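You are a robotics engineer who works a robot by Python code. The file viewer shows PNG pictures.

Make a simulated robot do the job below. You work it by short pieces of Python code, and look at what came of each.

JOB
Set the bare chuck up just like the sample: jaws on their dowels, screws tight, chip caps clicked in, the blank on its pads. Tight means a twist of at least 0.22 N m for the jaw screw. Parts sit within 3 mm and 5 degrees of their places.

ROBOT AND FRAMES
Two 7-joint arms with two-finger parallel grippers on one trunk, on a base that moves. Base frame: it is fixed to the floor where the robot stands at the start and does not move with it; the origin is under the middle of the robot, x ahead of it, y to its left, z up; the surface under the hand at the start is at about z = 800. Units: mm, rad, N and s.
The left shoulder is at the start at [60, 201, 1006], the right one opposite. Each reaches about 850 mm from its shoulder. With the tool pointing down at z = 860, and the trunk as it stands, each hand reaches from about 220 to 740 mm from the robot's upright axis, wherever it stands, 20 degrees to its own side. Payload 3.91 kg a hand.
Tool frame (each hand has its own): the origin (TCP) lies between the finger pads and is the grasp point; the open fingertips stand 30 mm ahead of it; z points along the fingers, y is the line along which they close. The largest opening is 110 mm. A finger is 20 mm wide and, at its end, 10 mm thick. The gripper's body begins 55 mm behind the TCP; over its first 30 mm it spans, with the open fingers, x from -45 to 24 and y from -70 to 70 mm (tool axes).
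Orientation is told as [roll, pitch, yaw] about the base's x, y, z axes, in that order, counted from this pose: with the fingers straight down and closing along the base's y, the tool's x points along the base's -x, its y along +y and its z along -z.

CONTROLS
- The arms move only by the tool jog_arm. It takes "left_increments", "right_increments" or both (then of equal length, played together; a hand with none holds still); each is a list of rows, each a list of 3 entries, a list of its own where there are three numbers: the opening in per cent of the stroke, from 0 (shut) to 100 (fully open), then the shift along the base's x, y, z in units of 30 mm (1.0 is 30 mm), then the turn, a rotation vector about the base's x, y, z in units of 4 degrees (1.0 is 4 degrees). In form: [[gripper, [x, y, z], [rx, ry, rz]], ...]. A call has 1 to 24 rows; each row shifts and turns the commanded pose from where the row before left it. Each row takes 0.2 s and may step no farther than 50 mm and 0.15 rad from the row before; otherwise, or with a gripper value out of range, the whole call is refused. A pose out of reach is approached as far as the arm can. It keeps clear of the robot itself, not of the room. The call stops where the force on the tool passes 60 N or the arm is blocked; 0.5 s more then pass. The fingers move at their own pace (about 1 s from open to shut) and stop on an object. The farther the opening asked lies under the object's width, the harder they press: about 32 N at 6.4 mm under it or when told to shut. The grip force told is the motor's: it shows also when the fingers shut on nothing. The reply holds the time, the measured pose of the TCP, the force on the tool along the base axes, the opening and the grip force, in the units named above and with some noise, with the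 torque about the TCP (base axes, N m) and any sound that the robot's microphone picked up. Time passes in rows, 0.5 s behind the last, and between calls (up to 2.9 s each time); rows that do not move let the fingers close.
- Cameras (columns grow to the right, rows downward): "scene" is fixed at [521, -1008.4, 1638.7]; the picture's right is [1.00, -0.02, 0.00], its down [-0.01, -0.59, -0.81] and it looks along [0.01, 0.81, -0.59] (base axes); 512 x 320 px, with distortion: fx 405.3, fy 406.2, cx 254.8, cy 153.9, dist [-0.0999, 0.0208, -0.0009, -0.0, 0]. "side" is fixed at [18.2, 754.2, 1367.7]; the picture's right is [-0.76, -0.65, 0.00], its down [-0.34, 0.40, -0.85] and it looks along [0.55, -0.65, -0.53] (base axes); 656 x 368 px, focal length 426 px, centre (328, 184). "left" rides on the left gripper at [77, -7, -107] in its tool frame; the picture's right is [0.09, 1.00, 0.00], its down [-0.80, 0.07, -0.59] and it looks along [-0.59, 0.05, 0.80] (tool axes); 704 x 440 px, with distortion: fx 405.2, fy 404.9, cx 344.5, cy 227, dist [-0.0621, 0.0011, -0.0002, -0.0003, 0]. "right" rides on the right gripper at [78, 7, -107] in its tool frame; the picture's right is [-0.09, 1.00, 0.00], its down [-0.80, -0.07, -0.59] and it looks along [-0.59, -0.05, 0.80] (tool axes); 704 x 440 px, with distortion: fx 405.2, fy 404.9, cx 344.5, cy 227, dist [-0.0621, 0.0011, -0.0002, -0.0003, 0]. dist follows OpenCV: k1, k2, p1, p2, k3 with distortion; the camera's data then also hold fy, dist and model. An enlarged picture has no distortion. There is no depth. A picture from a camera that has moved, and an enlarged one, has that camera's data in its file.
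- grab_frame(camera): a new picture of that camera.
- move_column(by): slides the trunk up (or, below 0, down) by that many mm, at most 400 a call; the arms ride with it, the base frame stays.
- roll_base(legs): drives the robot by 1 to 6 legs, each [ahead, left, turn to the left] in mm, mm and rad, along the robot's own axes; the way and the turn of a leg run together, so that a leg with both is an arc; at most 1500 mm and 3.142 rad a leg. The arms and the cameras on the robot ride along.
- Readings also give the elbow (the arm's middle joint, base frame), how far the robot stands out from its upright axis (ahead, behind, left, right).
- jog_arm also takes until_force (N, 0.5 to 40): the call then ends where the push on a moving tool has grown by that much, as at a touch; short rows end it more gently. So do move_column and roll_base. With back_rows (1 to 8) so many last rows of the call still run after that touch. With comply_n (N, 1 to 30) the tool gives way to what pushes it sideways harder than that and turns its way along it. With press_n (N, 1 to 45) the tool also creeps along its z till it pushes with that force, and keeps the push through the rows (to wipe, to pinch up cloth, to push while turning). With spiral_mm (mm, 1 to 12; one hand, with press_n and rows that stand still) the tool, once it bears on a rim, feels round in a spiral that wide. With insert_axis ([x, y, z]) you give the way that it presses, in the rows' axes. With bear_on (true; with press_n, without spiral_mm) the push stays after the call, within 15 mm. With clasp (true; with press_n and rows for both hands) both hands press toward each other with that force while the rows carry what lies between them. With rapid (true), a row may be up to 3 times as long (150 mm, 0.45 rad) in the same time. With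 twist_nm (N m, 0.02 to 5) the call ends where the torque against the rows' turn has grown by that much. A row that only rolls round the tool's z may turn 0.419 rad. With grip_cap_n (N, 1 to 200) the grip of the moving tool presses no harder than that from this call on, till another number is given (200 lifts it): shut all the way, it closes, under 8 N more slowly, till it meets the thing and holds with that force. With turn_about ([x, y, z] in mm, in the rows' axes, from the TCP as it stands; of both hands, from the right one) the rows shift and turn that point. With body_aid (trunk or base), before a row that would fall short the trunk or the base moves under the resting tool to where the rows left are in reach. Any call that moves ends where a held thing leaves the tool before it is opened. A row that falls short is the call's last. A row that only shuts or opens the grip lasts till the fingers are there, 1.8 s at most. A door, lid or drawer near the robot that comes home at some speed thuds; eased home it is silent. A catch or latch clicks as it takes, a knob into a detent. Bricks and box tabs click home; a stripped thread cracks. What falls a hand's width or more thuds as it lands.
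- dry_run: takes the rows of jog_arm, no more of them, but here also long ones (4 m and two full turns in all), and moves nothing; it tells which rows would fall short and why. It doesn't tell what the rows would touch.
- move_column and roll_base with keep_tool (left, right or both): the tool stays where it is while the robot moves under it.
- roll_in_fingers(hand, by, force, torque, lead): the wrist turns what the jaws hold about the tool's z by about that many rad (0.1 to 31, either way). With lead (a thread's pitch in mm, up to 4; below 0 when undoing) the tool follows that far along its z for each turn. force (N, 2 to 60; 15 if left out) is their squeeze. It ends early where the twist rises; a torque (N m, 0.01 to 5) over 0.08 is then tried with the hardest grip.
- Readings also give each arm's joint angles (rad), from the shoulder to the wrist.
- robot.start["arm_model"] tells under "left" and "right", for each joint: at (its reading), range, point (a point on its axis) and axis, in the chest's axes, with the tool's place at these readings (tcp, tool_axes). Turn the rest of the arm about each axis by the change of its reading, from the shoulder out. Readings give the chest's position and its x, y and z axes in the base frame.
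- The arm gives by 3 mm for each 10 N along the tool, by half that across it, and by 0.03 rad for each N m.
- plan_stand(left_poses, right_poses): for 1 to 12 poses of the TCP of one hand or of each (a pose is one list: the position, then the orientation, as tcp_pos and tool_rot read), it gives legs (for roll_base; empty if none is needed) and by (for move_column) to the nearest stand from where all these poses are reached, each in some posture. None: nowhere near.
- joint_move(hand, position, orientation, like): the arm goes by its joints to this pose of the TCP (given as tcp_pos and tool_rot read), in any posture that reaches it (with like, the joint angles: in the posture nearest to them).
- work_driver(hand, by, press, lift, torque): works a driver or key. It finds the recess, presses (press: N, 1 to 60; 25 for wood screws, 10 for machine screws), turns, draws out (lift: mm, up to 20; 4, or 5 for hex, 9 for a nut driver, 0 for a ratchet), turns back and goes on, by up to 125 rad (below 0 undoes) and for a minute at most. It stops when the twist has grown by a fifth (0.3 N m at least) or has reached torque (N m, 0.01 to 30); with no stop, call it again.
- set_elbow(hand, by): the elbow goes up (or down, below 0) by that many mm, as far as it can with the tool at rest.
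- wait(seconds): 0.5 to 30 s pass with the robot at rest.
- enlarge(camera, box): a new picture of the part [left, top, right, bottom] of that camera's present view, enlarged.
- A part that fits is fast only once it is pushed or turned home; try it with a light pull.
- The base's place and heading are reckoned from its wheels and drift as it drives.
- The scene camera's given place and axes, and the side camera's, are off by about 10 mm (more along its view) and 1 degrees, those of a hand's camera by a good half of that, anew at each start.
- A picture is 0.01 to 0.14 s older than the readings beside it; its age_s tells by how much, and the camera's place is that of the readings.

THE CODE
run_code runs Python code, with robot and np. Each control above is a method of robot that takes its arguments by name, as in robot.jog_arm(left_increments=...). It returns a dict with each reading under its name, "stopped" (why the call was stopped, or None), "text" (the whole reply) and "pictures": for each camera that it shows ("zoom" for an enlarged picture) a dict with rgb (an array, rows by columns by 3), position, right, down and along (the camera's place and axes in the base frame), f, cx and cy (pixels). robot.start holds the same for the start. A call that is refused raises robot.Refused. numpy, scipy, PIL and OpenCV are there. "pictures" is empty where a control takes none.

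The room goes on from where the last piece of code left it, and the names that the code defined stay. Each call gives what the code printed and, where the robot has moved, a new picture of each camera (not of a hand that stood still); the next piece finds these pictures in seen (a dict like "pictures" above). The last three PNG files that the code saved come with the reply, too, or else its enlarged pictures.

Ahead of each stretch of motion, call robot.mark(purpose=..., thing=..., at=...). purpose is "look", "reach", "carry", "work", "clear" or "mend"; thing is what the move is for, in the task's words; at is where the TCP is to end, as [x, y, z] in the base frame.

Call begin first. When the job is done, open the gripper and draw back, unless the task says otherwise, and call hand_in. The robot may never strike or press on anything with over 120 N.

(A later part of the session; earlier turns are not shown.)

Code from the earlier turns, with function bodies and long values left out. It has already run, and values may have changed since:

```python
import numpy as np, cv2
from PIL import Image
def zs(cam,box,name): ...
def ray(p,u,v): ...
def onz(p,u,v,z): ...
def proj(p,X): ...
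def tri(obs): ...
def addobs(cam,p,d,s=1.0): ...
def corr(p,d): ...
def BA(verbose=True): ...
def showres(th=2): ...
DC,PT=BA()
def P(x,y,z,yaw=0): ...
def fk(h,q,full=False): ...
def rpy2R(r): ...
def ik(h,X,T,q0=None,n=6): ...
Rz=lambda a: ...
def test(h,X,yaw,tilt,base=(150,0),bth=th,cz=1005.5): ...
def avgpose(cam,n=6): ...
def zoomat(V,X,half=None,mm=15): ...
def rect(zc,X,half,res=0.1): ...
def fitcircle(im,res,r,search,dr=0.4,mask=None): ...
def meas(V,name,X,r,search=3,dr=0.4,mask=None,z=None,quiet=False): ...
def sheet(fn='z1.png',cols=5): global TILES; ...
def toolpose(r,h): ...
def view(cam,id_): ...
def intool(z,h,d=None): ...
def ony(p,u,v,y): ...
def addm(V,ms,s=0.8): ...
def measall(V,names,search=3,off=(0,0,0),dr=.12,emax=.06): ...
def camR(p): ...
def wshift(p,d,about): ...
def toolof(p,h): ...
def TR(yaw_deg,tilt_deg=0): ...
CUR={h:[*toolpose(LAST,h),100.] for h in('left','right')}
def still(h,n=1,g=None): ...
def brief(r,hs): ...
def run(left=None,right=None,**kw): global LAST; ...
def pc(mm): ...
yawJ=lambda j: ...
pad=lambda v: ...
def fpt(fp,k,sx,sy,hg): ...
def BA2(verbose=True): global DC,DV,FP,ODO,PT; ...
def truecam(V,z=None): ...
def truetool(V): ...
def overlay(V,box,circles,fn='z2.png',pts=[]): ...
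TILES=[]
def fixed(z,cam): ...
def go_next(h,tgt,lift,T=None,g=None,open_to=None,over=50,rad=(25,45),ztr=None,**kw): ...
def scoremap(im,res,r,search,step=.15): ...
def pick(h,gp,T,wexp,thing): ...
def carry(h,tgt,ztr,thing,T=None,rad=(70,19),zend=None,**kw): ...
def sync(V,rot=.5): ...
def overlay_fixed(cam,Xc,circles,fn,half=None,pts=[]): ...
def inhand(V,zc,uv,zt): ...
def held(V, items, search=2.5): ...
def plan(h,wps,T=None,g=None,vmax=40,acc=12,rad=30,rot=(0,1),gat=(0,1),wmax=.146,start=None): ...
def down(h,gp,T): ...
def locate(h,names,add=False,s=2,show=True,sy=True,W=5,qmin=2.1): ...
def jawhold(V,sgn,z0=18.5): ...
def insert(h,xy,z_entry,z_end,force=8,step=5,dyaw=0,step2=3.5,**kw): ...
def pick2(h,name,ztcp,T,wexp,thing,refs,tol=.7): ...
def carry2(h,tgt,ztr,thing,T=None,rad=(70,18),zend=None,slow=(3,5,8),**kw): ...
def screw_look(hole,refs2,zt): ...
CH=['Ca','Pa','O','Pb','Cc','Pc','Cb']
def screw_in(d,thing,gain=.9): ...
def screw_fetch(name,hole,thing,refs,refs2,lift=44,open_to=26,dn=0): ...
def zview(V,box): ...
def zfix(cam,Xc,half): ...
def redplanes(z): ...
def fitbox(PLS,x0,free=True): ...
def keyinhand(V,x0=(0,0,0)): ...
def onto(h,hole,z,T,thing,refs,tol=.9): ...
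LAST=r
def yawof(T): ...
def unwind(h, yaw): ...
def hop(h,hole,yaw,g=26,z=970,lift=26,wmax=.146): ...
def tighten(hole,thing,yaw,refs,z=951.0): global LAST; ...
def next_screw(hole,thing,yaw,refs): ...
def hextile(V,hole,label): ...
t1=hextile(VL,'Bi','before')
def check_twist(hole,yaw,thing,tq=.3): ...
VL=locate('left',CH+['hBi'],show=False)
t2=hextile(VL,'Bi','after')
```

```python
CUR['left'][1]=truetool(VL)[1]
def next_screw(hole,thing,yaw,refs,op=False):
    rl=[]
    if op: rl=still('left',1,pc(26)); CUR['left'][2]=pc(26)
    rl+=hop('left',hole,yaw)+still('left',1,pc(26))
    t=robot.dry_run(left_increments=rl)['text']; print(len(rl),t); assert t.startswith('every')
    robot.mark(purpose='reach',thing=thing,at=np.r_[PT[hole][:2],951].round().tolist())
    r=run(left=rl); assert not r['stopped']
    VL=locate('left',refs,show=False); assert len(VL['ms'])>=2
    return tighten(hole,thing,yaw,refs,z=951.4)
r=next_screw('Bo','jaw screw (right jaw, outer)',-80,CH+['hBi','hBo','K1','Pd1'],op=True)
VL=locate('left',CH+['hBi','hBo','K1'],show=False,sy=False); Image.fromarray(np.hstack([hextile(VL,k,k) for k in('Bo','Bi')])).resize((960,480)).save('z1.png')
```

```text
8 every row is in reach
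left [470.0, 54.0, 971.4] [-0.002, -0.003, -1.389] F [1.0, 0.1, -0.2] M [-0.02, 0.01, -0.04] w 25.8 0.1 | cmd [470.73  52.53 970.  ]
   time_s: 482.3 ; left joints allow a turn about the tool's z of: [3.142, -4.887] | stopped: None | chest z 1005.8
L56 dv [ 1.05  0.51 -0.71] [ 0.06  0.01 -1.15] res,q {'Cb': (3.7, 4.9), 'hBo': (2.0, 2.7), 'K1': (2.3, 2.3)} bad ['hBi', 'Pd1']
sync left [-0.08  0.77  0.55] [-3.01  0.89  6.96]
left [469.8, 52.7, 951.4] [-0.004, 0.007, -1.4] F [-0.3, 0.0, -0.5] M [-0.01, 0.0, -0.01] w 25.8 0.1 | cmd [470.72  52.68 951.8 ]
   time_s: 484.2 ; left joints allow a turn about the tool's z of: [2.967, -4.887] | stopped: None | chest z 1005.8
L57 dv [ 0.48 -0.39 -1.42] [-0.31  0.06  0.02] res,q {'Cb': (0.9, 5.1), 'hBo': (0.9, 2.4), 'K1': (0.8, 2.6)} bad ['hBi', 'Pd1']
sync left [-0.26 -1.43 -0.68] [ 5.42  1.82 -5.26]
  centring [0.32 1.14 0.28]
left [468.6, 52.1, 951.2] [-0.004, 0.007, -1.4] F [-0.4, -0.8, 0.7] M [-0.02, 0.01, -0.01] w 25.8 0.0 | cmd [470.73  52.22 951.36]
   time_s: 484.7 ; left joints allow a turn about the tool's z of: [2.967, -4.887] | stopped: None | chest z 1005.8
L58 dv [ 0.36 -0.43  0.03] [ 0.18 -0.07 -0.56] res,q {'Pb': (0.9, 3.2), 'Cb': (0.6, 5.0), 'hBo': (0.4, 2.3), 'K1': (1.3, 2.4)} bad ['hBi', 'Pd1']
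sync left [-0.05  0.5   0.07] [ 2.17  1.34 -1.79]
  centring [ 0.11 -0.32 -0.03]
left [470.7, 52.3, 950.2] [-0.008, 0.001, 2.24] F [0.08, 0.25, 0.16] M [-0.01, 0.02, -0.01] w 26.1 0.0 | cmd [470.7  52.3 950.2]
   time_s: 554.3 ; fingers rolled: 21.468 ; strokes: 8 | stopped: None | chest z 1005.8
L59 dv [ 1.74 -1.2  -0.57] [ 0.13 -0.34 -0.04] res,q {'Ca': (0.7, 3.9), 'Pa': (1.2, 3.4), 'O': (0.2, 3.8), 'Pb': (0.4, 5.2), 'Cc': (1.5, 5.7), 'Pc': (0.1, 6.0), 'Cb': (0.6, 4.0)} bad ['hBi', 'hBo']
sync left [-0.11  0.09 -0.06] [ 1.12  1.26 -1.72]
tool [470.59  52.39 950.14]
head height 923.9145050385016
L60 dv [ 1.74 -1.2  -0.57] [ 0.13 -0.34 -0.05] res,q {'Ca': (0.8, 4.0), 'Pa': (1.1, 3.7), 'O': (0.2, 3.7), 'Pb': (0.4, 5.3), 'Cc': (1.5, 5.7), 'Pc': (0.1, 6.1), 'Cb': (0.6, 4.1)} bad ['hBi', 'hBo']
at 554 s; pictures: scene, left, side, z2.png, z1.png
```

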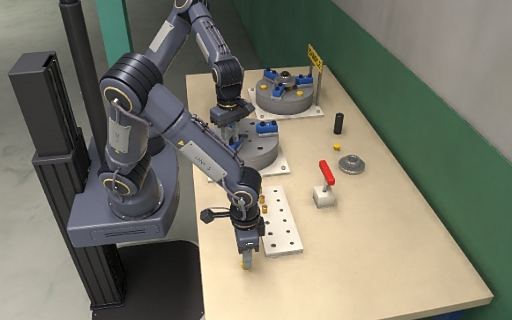

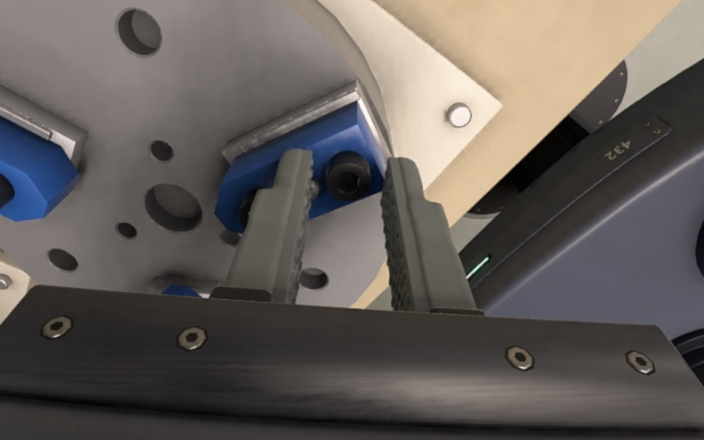

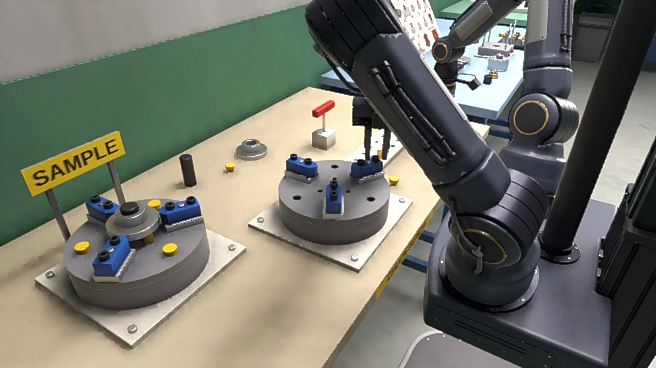

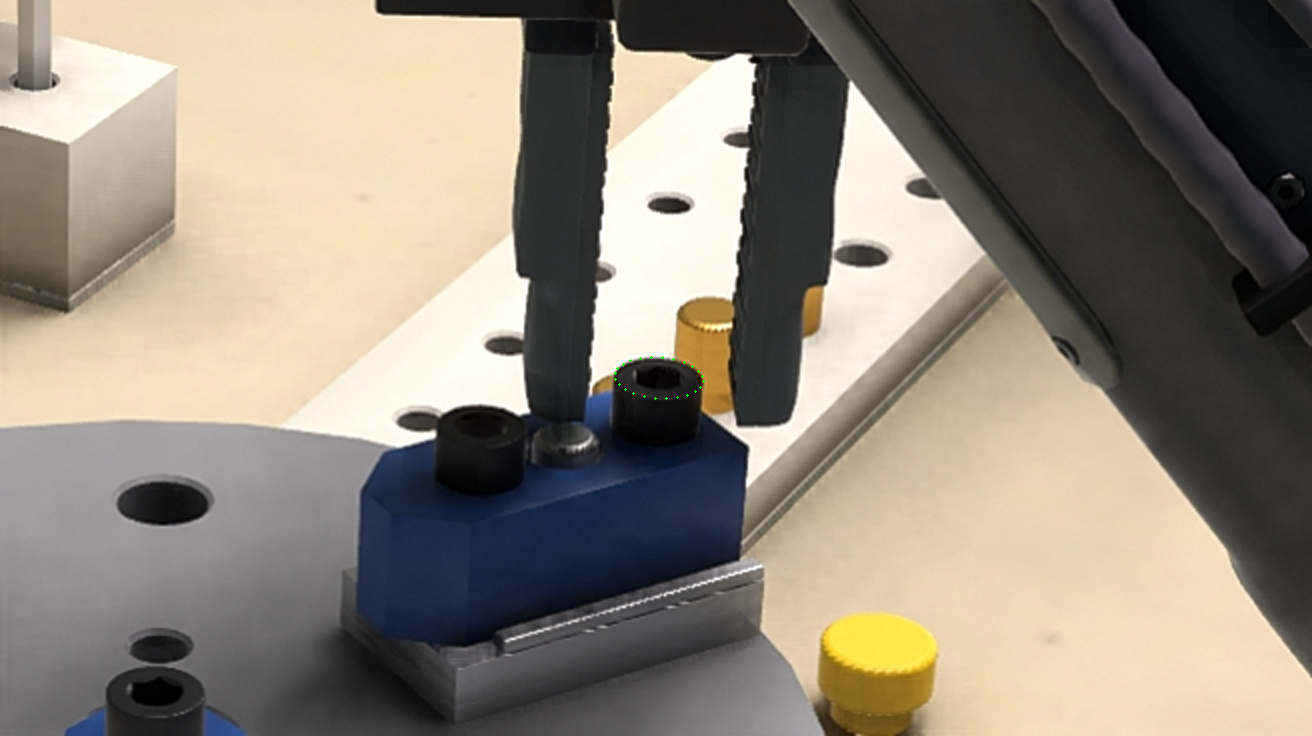

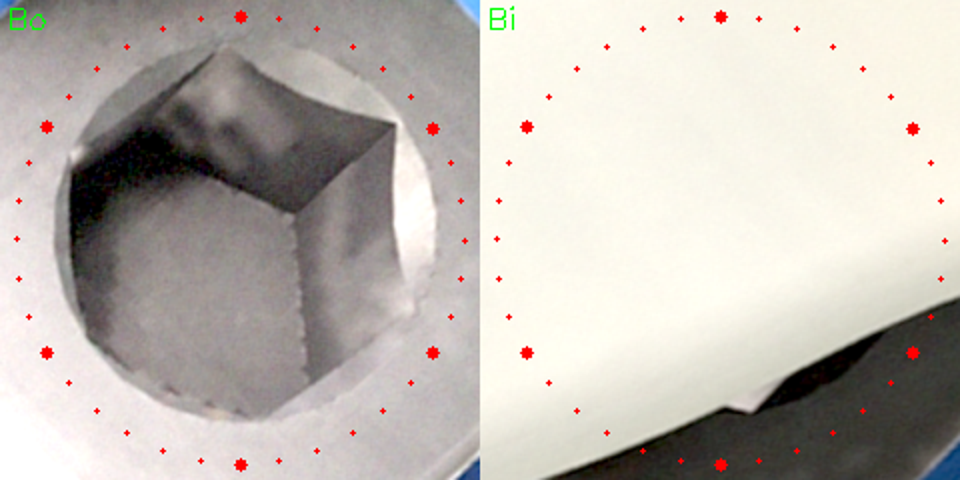

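```python
def check_twist(hole,yaw,thing,tq=.3,z=949.3):
    T0=CUR['left'][1]; d=unwind('left',yaw); X=CUR['left'][0]; dz=z-X[2]; dxy=(PT[hole][:2]-X[:2])*.8; g=CUR['left'][2]
    n=max(1,int(np.ceil(abs(d)/22)))
    rows=[[g,[0,0,0],[0,0,d/n/4]] for i in range(n)]
    if np.linalg.norm(np.r_[dxy,dz])>.5: rows+=[[g,[dxy[0]/30,dxy[1]/30,dz/30],[0,0,0]]]
    robot.mark(purpose='work',thing=thing,at=np.r_[PT[hole][:2],950].round().tolist())
    try: run(left=rows+still('left',1,0),grip_cap_n=200)
    except robot.Refused as ex:
        print(ex); n=max(2,int(np.ceil(abs(d)/8.2)))
        run(left=[[g,[dxy[0]/30/n,dxy[1]/30/n,(dz/30 if i==n-1 else 0)],[0,0,d/n/4]] for i in range(n)]+still('left',1,0),grip_cap_n=200)
    r=run(left=[[0,[0,0,0],[0,0,-2.2/4]]]*22,twist_nm=tq)
    CUR['left'][0],CUR['left'][1]=toolpose(r,'left'); return r
t1=hextile(VL,'Bo','before')
r=check_twist('Bo',-88,'jaw screw (right jaw, outer)')
VL=locate('left',CH+['hBi','hBo','K1','Pd1'],show=False); CUR['left'][1]=truetool(VL)[1]
Image.fromarray(np.hstack([t1,hextile(VL,'Bo','after'),hextile(VL,'Bi','Bi')])).resize((1440,480)).save('z1.png')
```

```text
left [470.1, 52.5, 947.2] [-0.01, 0.005, -1.534] F [-0.9, 0.3, -0.2] M [0.0, -0.12, 0.03] w 15.4 31.5 | cmd [470.7  52.5 949.3]
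   time_s: 556.7 ; left joints allow a turn about the tool's z of: [2.967, -4.887] | stopped: None | chest z 1005.8
left [470.0, 52.7, 949.5] [-0.007, 0.005, -2.171] F [0.2, -0.9, -0.1] M [-0.05, -0.04, 0.07] w 13.9 32.3 | cmd [470.   52.7 949.5]
   time_s: 561.6 ; left joints allow a turn about the tool's z of: [2.269, -5.585] ; stopped in row 18 (left hand): the torque grew by the amount asked; the commanded pose is now the measured one | stopped: stopped in row 18 (left hand): the torque grew by the amount asked; the commanded pose is now the measured one | chest z 1005.8
L61 dv [0.87 0.51 0.05] [ 0.22 -0.1   0.47] res,q {'Ca': (0.8, 3.6), 'K1': (1.5, 2.4), 'Pd1': (0.5, 3.9)} bad ['hBi', 'hBo']
sync left [ 0.95  0.42 -1.16] [-4.09  0.72  0.33]
at 562 s; pictures: scene, left, side, z1.png
```

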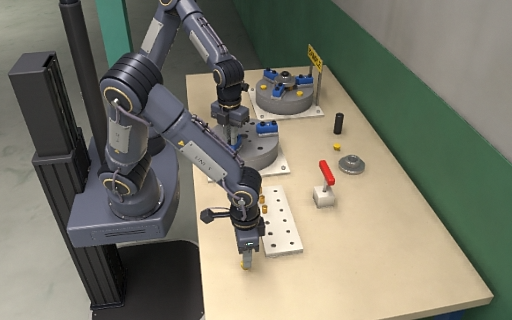

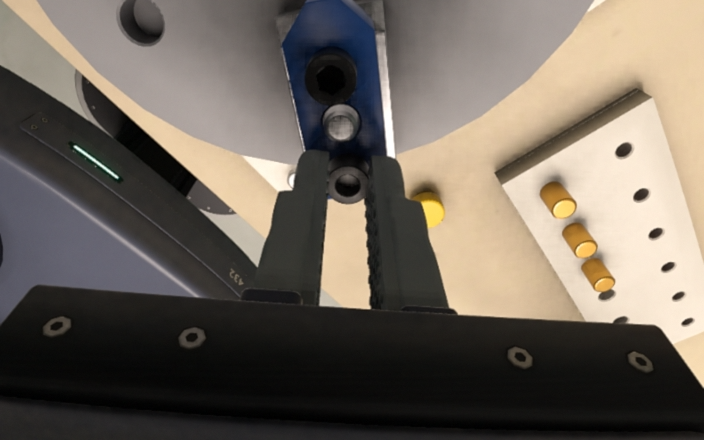

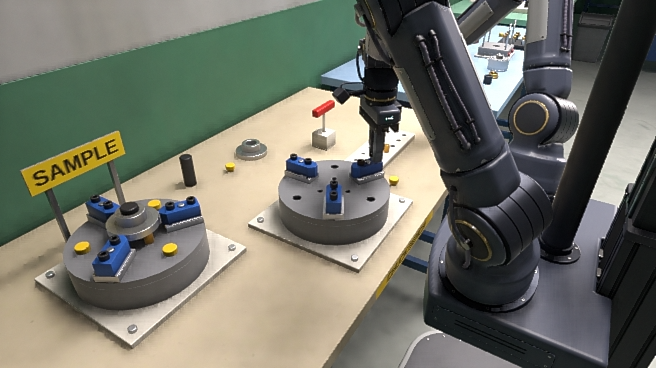

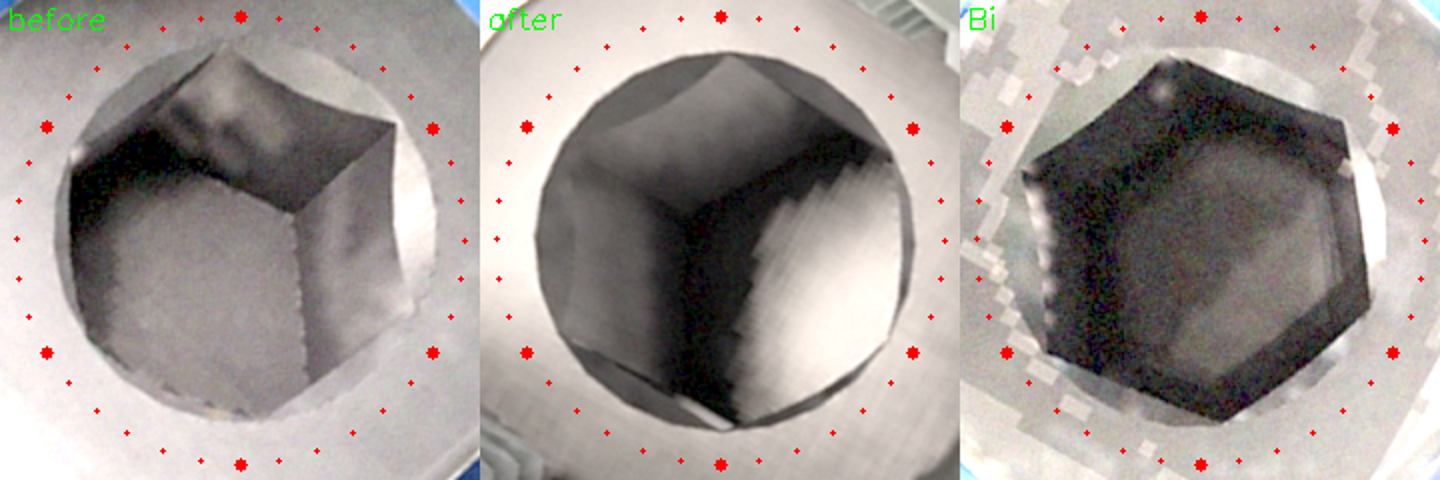

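```python
def next_screw(hole,thing,yaw,refs,op=False,z=950.8):
    rl=[]
    if op: rl=still('left',1,pc(26)); CUR['left'][2]=pc(26)
    rl+=hop('left',hole,yaw)+still('left',1,pc(26))
    t=robot.dry_run(left_increments=rl)['text']; print(len(rl),t); assert t.startswith('every')
    robot.mark(purpose='reach',thing=thing,at=np.r_[PT[hole][:2],951].round().tolist())
    r=run(left=rl); assert not r['stopped']
    VL=locate('left',refs,show=False); assert len(VL['ms'])>=2
    return tighten(hole,thing,yaw,refs,z=z)
r=next_screw('Ci','jaw screw (left jaw, inner)',-35,CH+['hCi','hCo'],op=True)
VL=locate('left',CH+['hCi','hCo'],show=False,sy=False); Image.fromarray(np.hstack([hextile(VL,k,k) for k in('Ci','Co')])).resize((960,480)).save('z1.png')
```

```text
14 every row is in reach
left [465.7, 200.0, 968.8] [-0.005, 0.002, -0.618] F [0.0, 0.3, 0.9] M [0.0, 0.02, 0.03] w 25.6 0.0 | cmd [467.02 200.95 970.  ]
   time_s: 565.5 ; left joints allow a turn about the tool's z of: [2.967, -3.316] | stopped: None | chest z 1005.8
L62 dv [-0.39  0.69  0.51] [-0.08  0.32 -0.11] res,q {'Ca': (0.9, 4.0), 'Pa': (0.5, 3.6), 'O': (1.3, 2.6), 'Cc': (0.6, 4.7), 'Pc': (1.0, 4.1), 'hCi': (1.6, 2.7)} bad ['Pb', 'Cb', 'hCo']
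sync left [-0.23 -1.85  0.65] [-2.04  1.94 -7.99]
left [466.5, 199.9, 949.1] [0.002, 0.01, -0.61] F [-0.6, 0.5, 0.0] M [-0.01, 0.03, 0.01] w 25.6 0.0 | cmd [466.97 200.58 951.2 ]
   time_s: 566.7 ; left joints allow a turn about the tool's z of: [2.967, -4.712] | stopped: None | chest z 1005.8
L63 dv [ 0.55  0.46 -0.53] [-0.3   0.46  0.39] res,q {'Ca': (0.9, 4.4), 'Pa': (0.7, 3.1), 'O': (1.5, 2.5), 'Cc': (1.9, 4.3), 'Pc': (1.2, 4.9), 'hCi': (1.6, 2.8)} bad ['Pb', 'hCo']
sync left [ 0.01  0.15 -0.37] [ 7.04  4.24 -0.88]
  centring [ 0.14  0.04 -0.03]
left [467.6, 200.1, 947.2] [-0.015, 0.004, 3.039] F [-0.22, 0.42, 0.41] M [-0.02, -0.02, -0.01] w 26.0 0.0 | cmd [467.6 200.1 947.2]
   time_s: 636.4 ; fingers rolled: 21.468 ; strokes: 8 | stopped: None | chest z 1005.8
L64 dv [0.77 0.91 0.38] [-0.02 -0.17 -0.12] res,q {'Ca': (0.6, 4.9), 'Pa': (1.0, 4.4), 'O': (3.4, 2.6), 'hCi': (1.0, 2.5)} bad ['hCo']
sync left [-0.27 -0.08  1.73] [ 2.6   1.57 -1.42]
tool [467.33 200.02 948.93]
head height 923.6272726107298
L65 dv [0.77 0.91 0.38] [-0.02 -0.17 -0.13] res,q {'Ca': (0.6, 4.9), 'Pa': (1.0, 4.4), 'O': (3.4, 2.6), 'hCi': (1.0, 2.5)} bad ['hCo']
at 636 s; pictures: scene, left, side, z2.png, z1.png
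```

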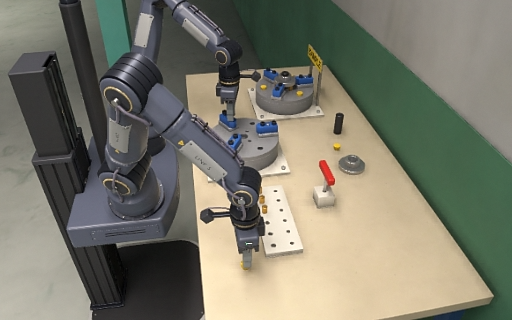

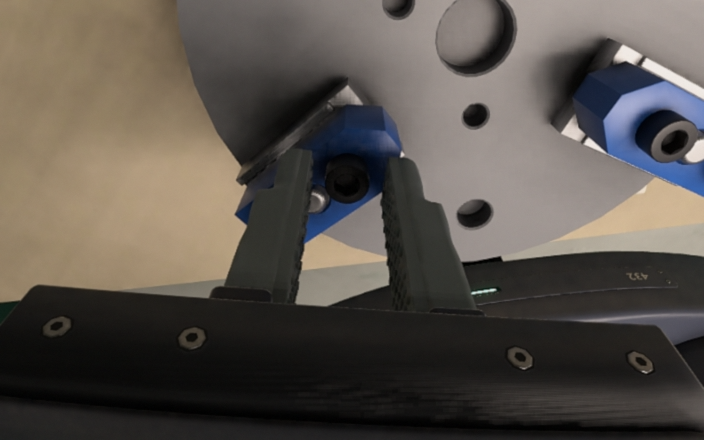

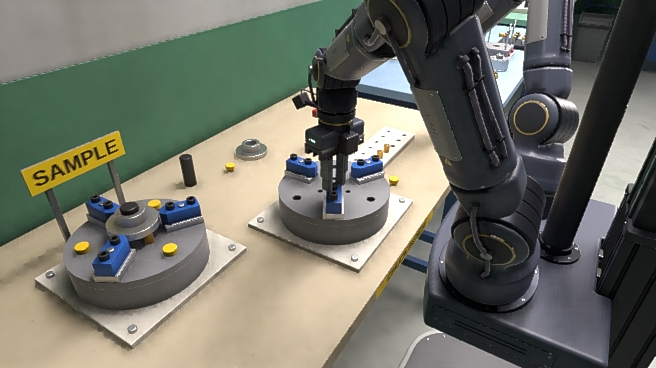

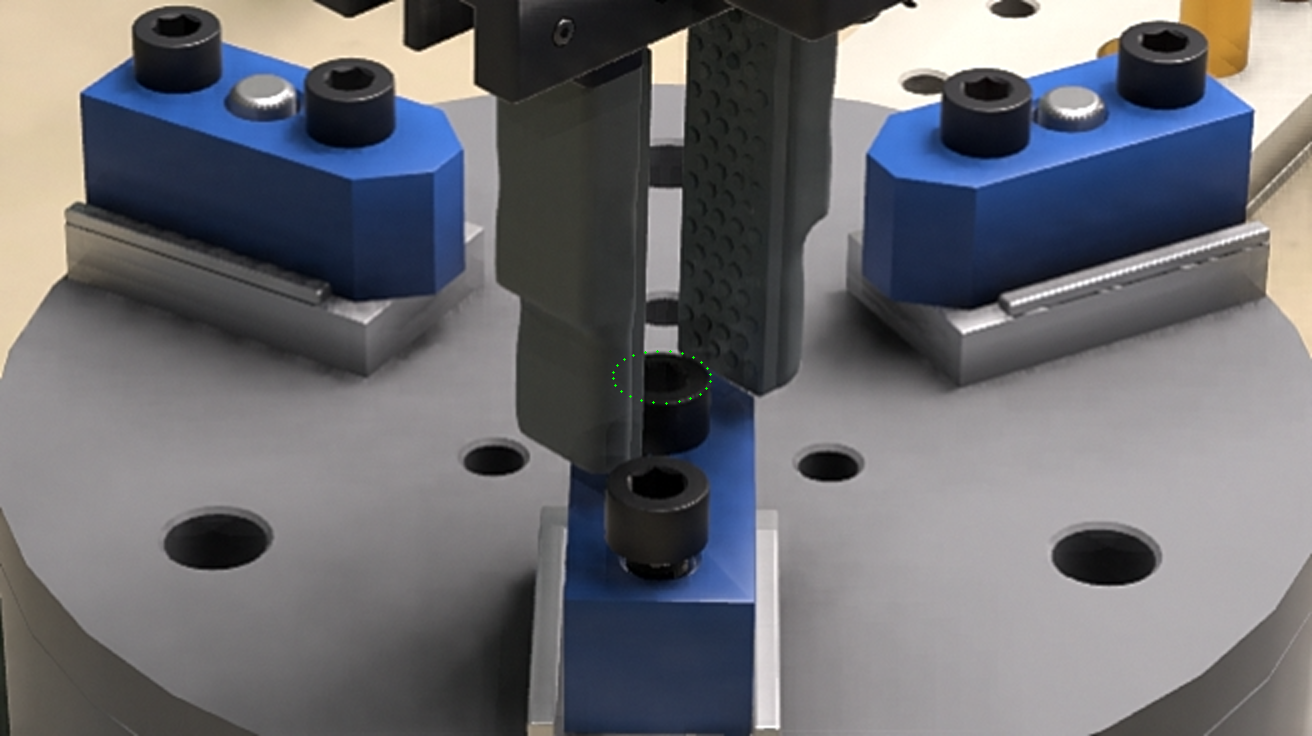

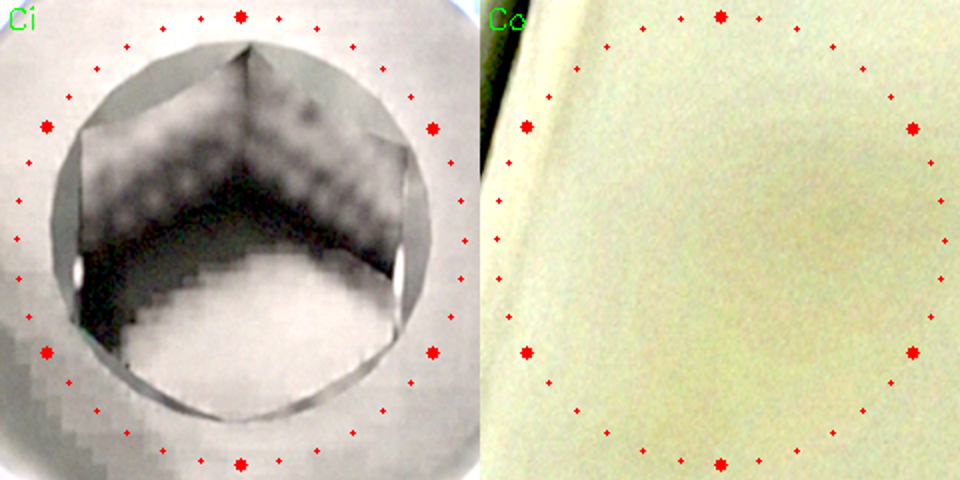

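```python
t1=hextile(VL,'Ci','before')
r=check_twist('Ci',-27,'jaw screw (left jaw, inner)',z=949.0)
VL=locate('left',CH+['hCi','hCo'],show=False); CUR['left'][1]=truetool(VL)[1]
Image.fromarray(np.hstack([t1,hextile(VL,'Ci','after')])).resize((960,480)).save('z1.png')
```

```text
left [467.4, 201.8, 949.8] [-0.016, 0.004, -0.468] F [0.2, 1.4, 1.2] M [0.08, -0.01, 0.03] w 15.3 31.6 | cmd [467.08 200.76 949.  ]
   time_s: 639.2 ; left joints allow a turn about the tool's z of: [3.142, -4.538] | stopped: None | chest z 1005.9
left [467.4, 201.7, 949.6] [-0.016, 0.006, -1.219] F [-1.2, 0.3, -1.3] M [0.02, 0.02, 0.05] w 13.4 31.9 | cmd [467.4 201.7 949.6]
   time_s: 645.0 ; left joints allow a turn about the tool's z of: [2.443, -5.236] ; stopped in row 21 (left hand): the torque grew by the amount asked; the commanded pose is now the measured one | stopped: stopped in row 21 (left hand): the torque grew by the amount asked; the commanded pose is now the measured one | chest z 1005.8
L66 dv [-0.39  0.96 -1.02] [-0.44  0.2  -0.59] res,q {'Ca': (0.4, 5.3), 'Pa': (1.0, 2.1), 'O': (1.1, 2.1), 'Cc': (0.4, 4.4), 'Pc': (0.9, 4.2), 'hCo': (3.4, 2.3)} bad ['Pb', 'hCi']
sync left [-0.2  -0.35  0.16] [-0.17 -1.46 -1.41]
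at 645 s; pictures: scene, left, side, z1.png
```

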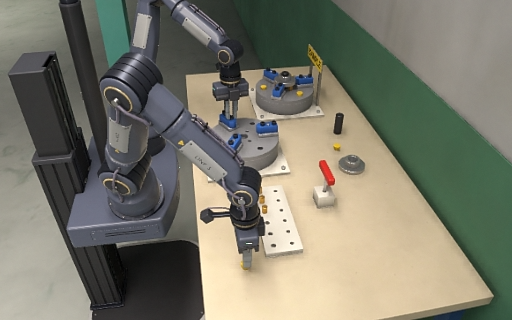

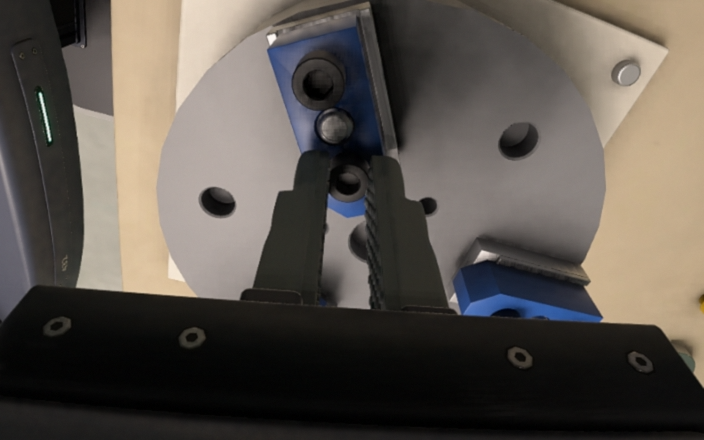

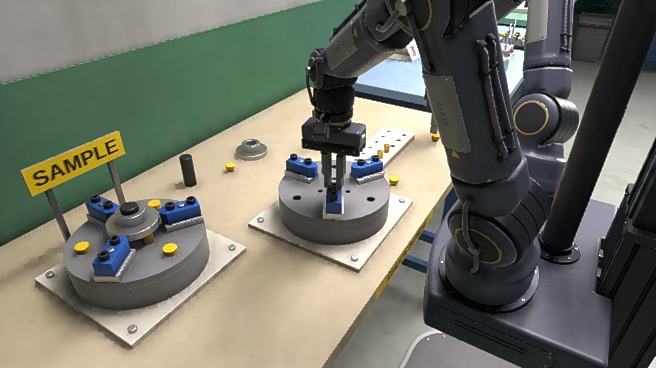

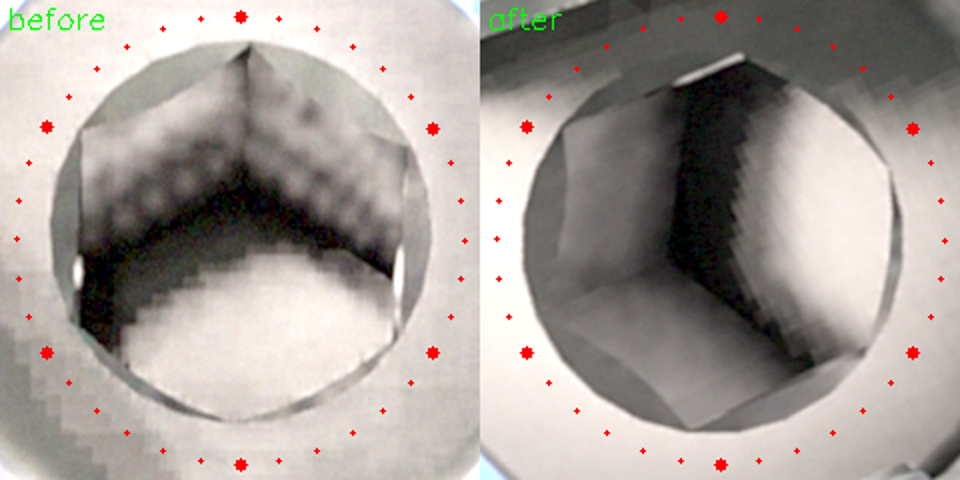

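```python
t1=hextile(VL,'Ci','before')
robot.mark(purpose='work',thing='jaw screw (left jaw, inner): read its torque',at=np.r_[PT['Ci'][:2],950].round().tolist())
r=run(left=[[0,[0,0,0],[0,0,-2.5/4]]]*4)
for i in range(3):
    q=robot.wait(seconds=0.5); print(q['left_ft_torque'],q['left_mean force'],q['left_gripper_width'],q['left_tool_rot'])
VL=locate('left',CH+['hCo'],show=False); CUR['left'][1]=truetool(VL)[1]
Image.fromarray(np.hstack([t1,hextile(VL,'Ci','after')])).resize((960,480)).save('z1.png')
```

```text
left [466.6, 200.4, 947.8] [-0.014, 0.009, -1.384] F [-0.3, 0.5, 0.3] M [0.04, -0.05, 0.36] w 14.5 31.6 | cmd [467.2  201.35 949.76]
   time_s: 646.1 ; left joints allow a turn about the tool's z of: [2.269, -5.411] | stopped: None | chest z 1005.8
[0.04, -0.04, 0.21] [0.18, 0.46, 0.16] 14.5 [-0.013, 0.011, -1.389]
[0.07, 0.09, 0.19] [-0.18, 0.75, -0.37] 14.5 [-0.013, 0.011, -1.389]
[0.08, 0.05, 0.15] [0.25, 0.62, 0.17] 14.5 [-0.013, 0.011, -1.39]
L67 dv [-0.8   1.05 -1.33] [0.08 0.09 0.07] res,q {'Ca': (0.1, 5.5), 'Pa': (0.4, 5.0), 'Cc': (0.4, 4.2), 'Pc': (0.6, 5.9)} bad ['O', 'Pb', 'hCo']
sync left [ 0.22 -0.7   0.03] [ 2.56 -0.08  5.17]
at 648 s; pictures: scene, left, side, z1.png
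```

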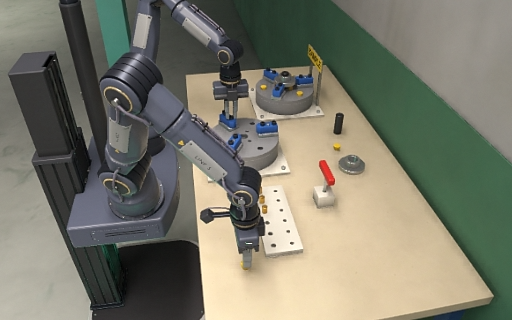

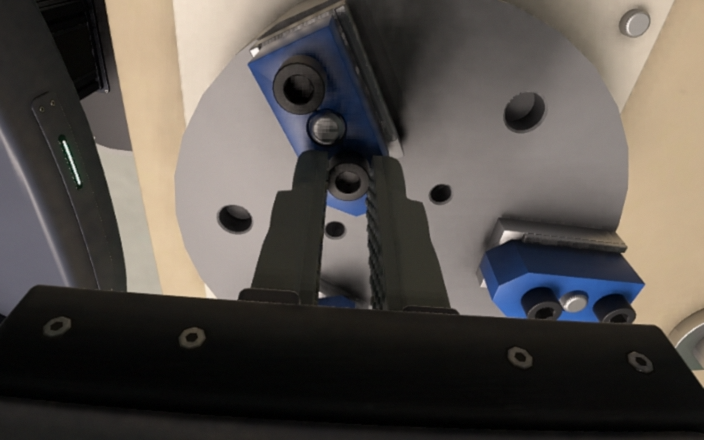

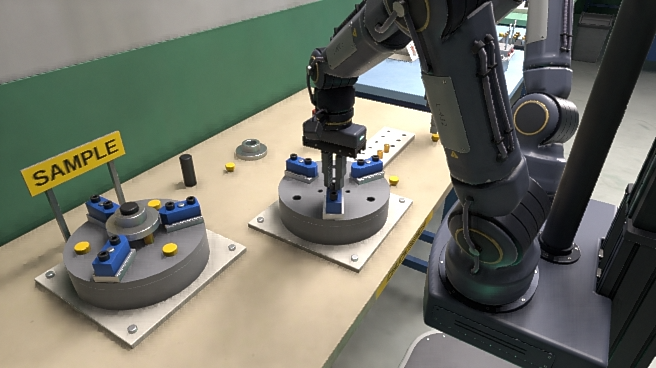

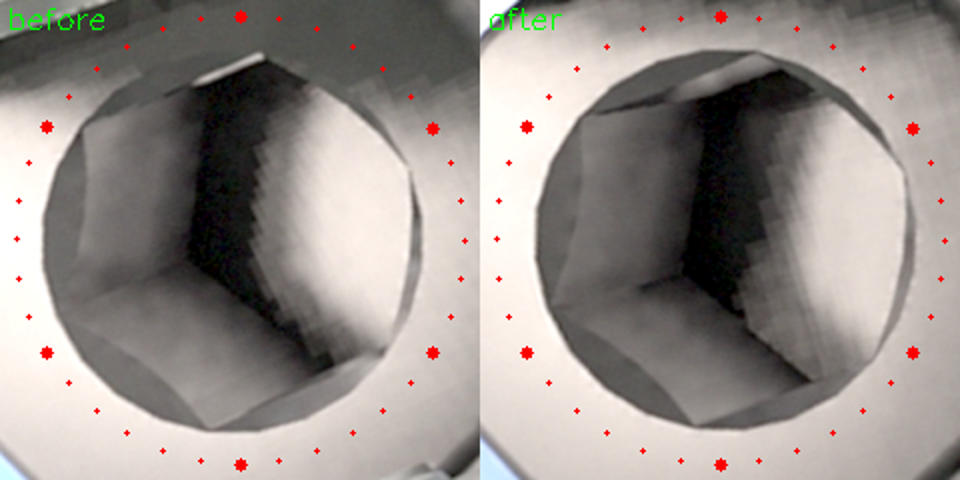

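```python
def tighten(hole,thing,yaw,refs,z=951.0):
    global LAST
    e=onto('left',hole,z,TR(yaw),thing,refs)
    assert np.linalg.norm(e[:2])<1.8 and abs(e[2])<1.5
    robot.mark(purpose='work',thing=thing,at=np.r_[PT[hole][:2],950].round().tolist())
    r=robot.roll_in_fingers(hand='left',by=27,force=20,torque=0.33,lead=0.05); LAST=r
    CUR['left']=[*toolpose(r,'left'),pc(r['left_gripper_width'])]; brief(r,['left'])
    PT['h'+hole][2]=923.7
    VL=locate('left',refs,show=False); CUR['left'][1]=truetool(VL)[1]; print('tool',truetool(VL)[0])
    X,T=truetool(VL); Xn,Tn=toolof(VL,'left'); m=meas(VL,'head',PT['h'+hole]+Xn-X,7.97,search=2,dr=.1,quiet=True); TILES.clear()
    c=truecam(VL)['position']; C=m['C']-(Xn-X); k=np.linalg.norm(PT[hole][:2]-c[:2])/np.linalg.norm(C[:2]-c[:2]); print('head height',c[2]+k*(C[2]-c[2]))
    overlay_fixed('side',np.r_[PT[hole][:2],925],[(np.r_[PT[hole][:2],924],8,(0,255,0))],'z2.png')
    return r
r=next_screw('Co','jaw screw (left jaw, outer)',-40,CH+['hCi','hCo'],op=True)
VL=locate('left',CH+['hCi','hCo'],show=False,sy=False); Image.fromarray(np.hstack([hextile(VL,k,k) for k in('Co',)])).resize((480,480)).save('z1.png')
```

```text
8 every row is in reach
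left [441.7, 231.7, 971.4] [-0.008, -0.001, -0.703] F [-0.2, -0.5, -0.2] M [0.0, -0.01, 0.0] w 26.4 0.1 | cmd [443.2  230.61 970.  ]
   time_s: 649.5 ; left joints allow a turn about the tool's z of: [2.618, -3.316] | stopped: None | chest z 1005.8
L68 dv [ 1.08  0.5  -0.41] [ 0.11  0.17 -6.34] res,q {'Ca': (2.3, 5.1), 'Pb': (2.7, 2.7), 'Cc': (1.8, 2.4), 'Pc': (1.7, 6.1), 'hCi': (1.2, 2.9), 'hCo': (3.6, 2.3)} bad ['Pa', 'O']
sync left [-0.34  0.21  0.66] [ -5.64  -1.42 -12.16]
left [443.5, 229.8, 949.9] [0.005, -0.001, -0.694] F [-0.1, 0.0, 0.1] M [0.01, -0.02, 0.01] w 26.4 0.1 | cmd [443.13 230.66 951.2 ]
   time_s: 650.6 ; left joints allow a turn about the tool's z of: [2.793, -3.491] | stopped: None | chest z 1005.8
L69 dv [1.63 0.62 0.47] [0.01 0.17 0.26] res,q {'Ca': (0.5, 5.1), 'O': (1.5, 2.3), 'Cc': (1.2, 2.2), 'Pc': (1.2, 6.0), 'hCi': (0.6, 2.9), 'hCo': (1.3, 2.9)} bad ['Pa', 'Pb']
sync left [ 1.58 -0.76 -0.05] [ 1.38 -5.22  1.76]
  centring [-1.65  0.68 -0.35]
left [442.7, 230.4, 948.6] [0.005, -0.001, -0.694] F [0.3, -0.2, 0.9] M [0.0, 0.03, 0.0] w 26.4 0.1 | cmd [443.32 230.48 950.85]
   time_s: 651.1 ; left joints allow a turn about the tool's z of: [2.793, -3.491] | stopped: None | chest z 1005.8
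L70 dv [ 1.01 -0.3   0.35] [-0.17  0.09 -0.48] res,q {'Ca': (0.3, 5.0), 'Pc': (2.1, 5.5), 'hCi': (1.1, 2.7), 'hCo': (1.7, 2.8)} bad ['Pa', 'O', 'Cc']
sync left [-0.28  0.32 -0.48] [ 1.97 -1.14  2.5 ]
  centring [ 0.07 -0.25  0.42]
left [443.3, 230.5, 947.3] [-0.005, -0.005, -3.141] F [0.3, 0.22, 0.05] M [0.01, 0.01, 0.0] w 24.0 0.0 | cmd [443.3 230.5 947.3]
   time_s: 720.2 ; fingers rolled: 21.293 ; strokes: 8 | stopped: None | chest z 1005.8
L71 dv [ 1.14  0.79 -0.7 ] [ 0.13  0.03 -0.02] res,q {'Ca': (0.8, 5.8), 'Pa': (0.3, 5.7), 'hCi': (1.6, 2.5), 'hCo': (0.9, 2.5)} bad []
sync left [ 0.47 -0.36  1.35] [3.58 2.77 0.01]
tool [443.77 230.14 948.65]
head height 923.5929913222951
L72 dv [ 1.14  0.79 -0.7 ] [ 0.13  0.03 -0.02] res,q {'Ca': (0.8, 5.8), 'Pa': (0.3, 5.8), 'hCi': (1.6, 2.5), 'hCo': (0.9, 2.4)} bad []
at 720 s; pictures: scene, left, side, z2.png, z1.png
```

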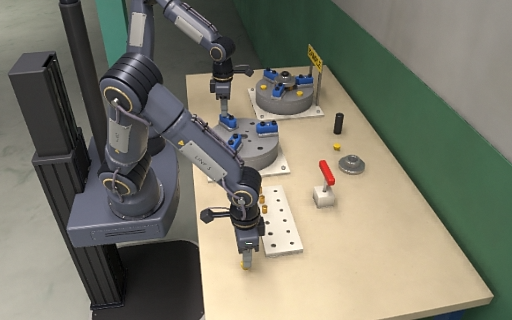

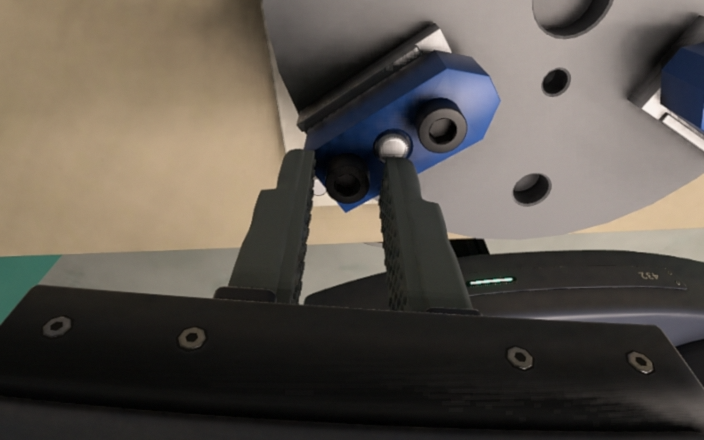

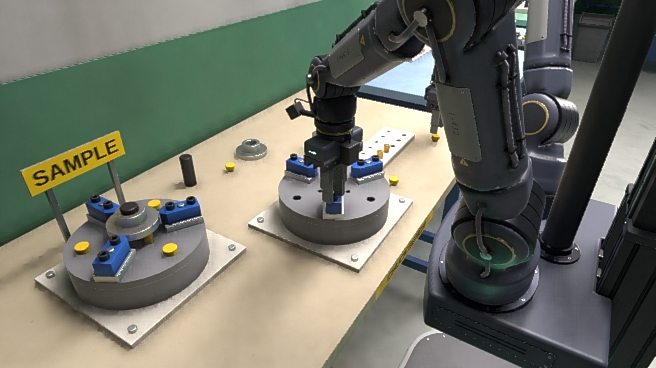

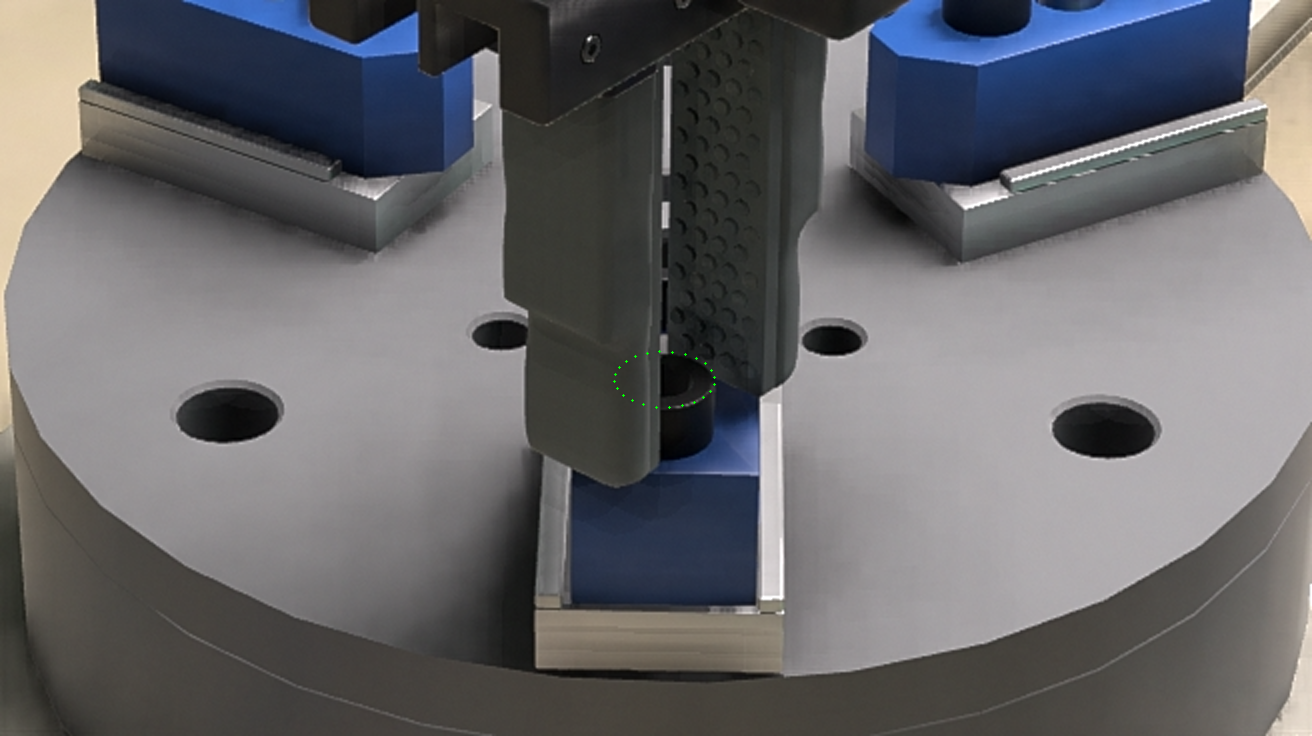

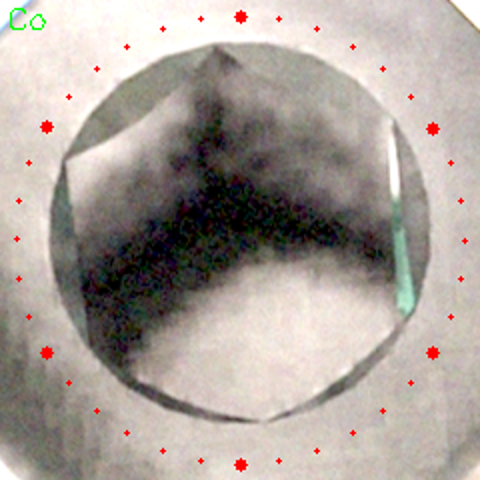

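```python
t1=hextile(VL,'Co','before')
r=check_twist('Co',-27,'jaw screw (left jaw, outer)',z=948.8,tq=.32)
VL=locate('left',CH+['hCi','hCo'],show=False); CUR['left'][1]=truetool(VL)[1]
Image.fromarray(np.hstack([t1,hextile(VL,'Co','after'),hextile(VL,'Ci','Ci')])).resize((1440,480)).save('z1.png')
```

```text
left [443.4, 231.0, 947.6] [-0.007, 0.003, -0.465] F [0.8, 1.1, -0.2] M [-0.07, 0.04, 0.02] w 15.3 32.1 | cmd [443.31 230.52 948.8 ]
   time_s: 722.9 ; left joints allow a turn about the tool's z of: [2.967, -3.142] | stopped: None | chest z 1005.8
left [442.5, 229.8, 946.7] [-0.007, 0.007, -1.035] F [-0.1, 0.5, 0.3] M [0.05, -0.03, 0.07] w 13.4 31.9 | cmd [442.5 229.8 946.7]
   time_s: 727.0 ; left joints allow a turn about the tool's z of: [2.443, -3.84] ; stopped in row 16 (left hand): the torque grew by the amount asked; the commanded pose is now the measured one | stopped: stopped in row 16 (left hand): the torque grew by the amount asked; the commanded pose is now the measured one | chest z 1005.8
L73 dv [-0.1  -0.33 -0.  ] [-0.2   0.17  0.12] res,q {'Ca': (0.8, 5.2), 'Cc': (0.5, 5.1), 'hCi': (0.5, 2.4)} bad ['Pa', 'O', 'Pc', 'hCo']
sync left [0.71 1.17 2.16] [-1.57 -1.23  1.22]
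at 727 s; pictures: scene, left, side, z1.png
```

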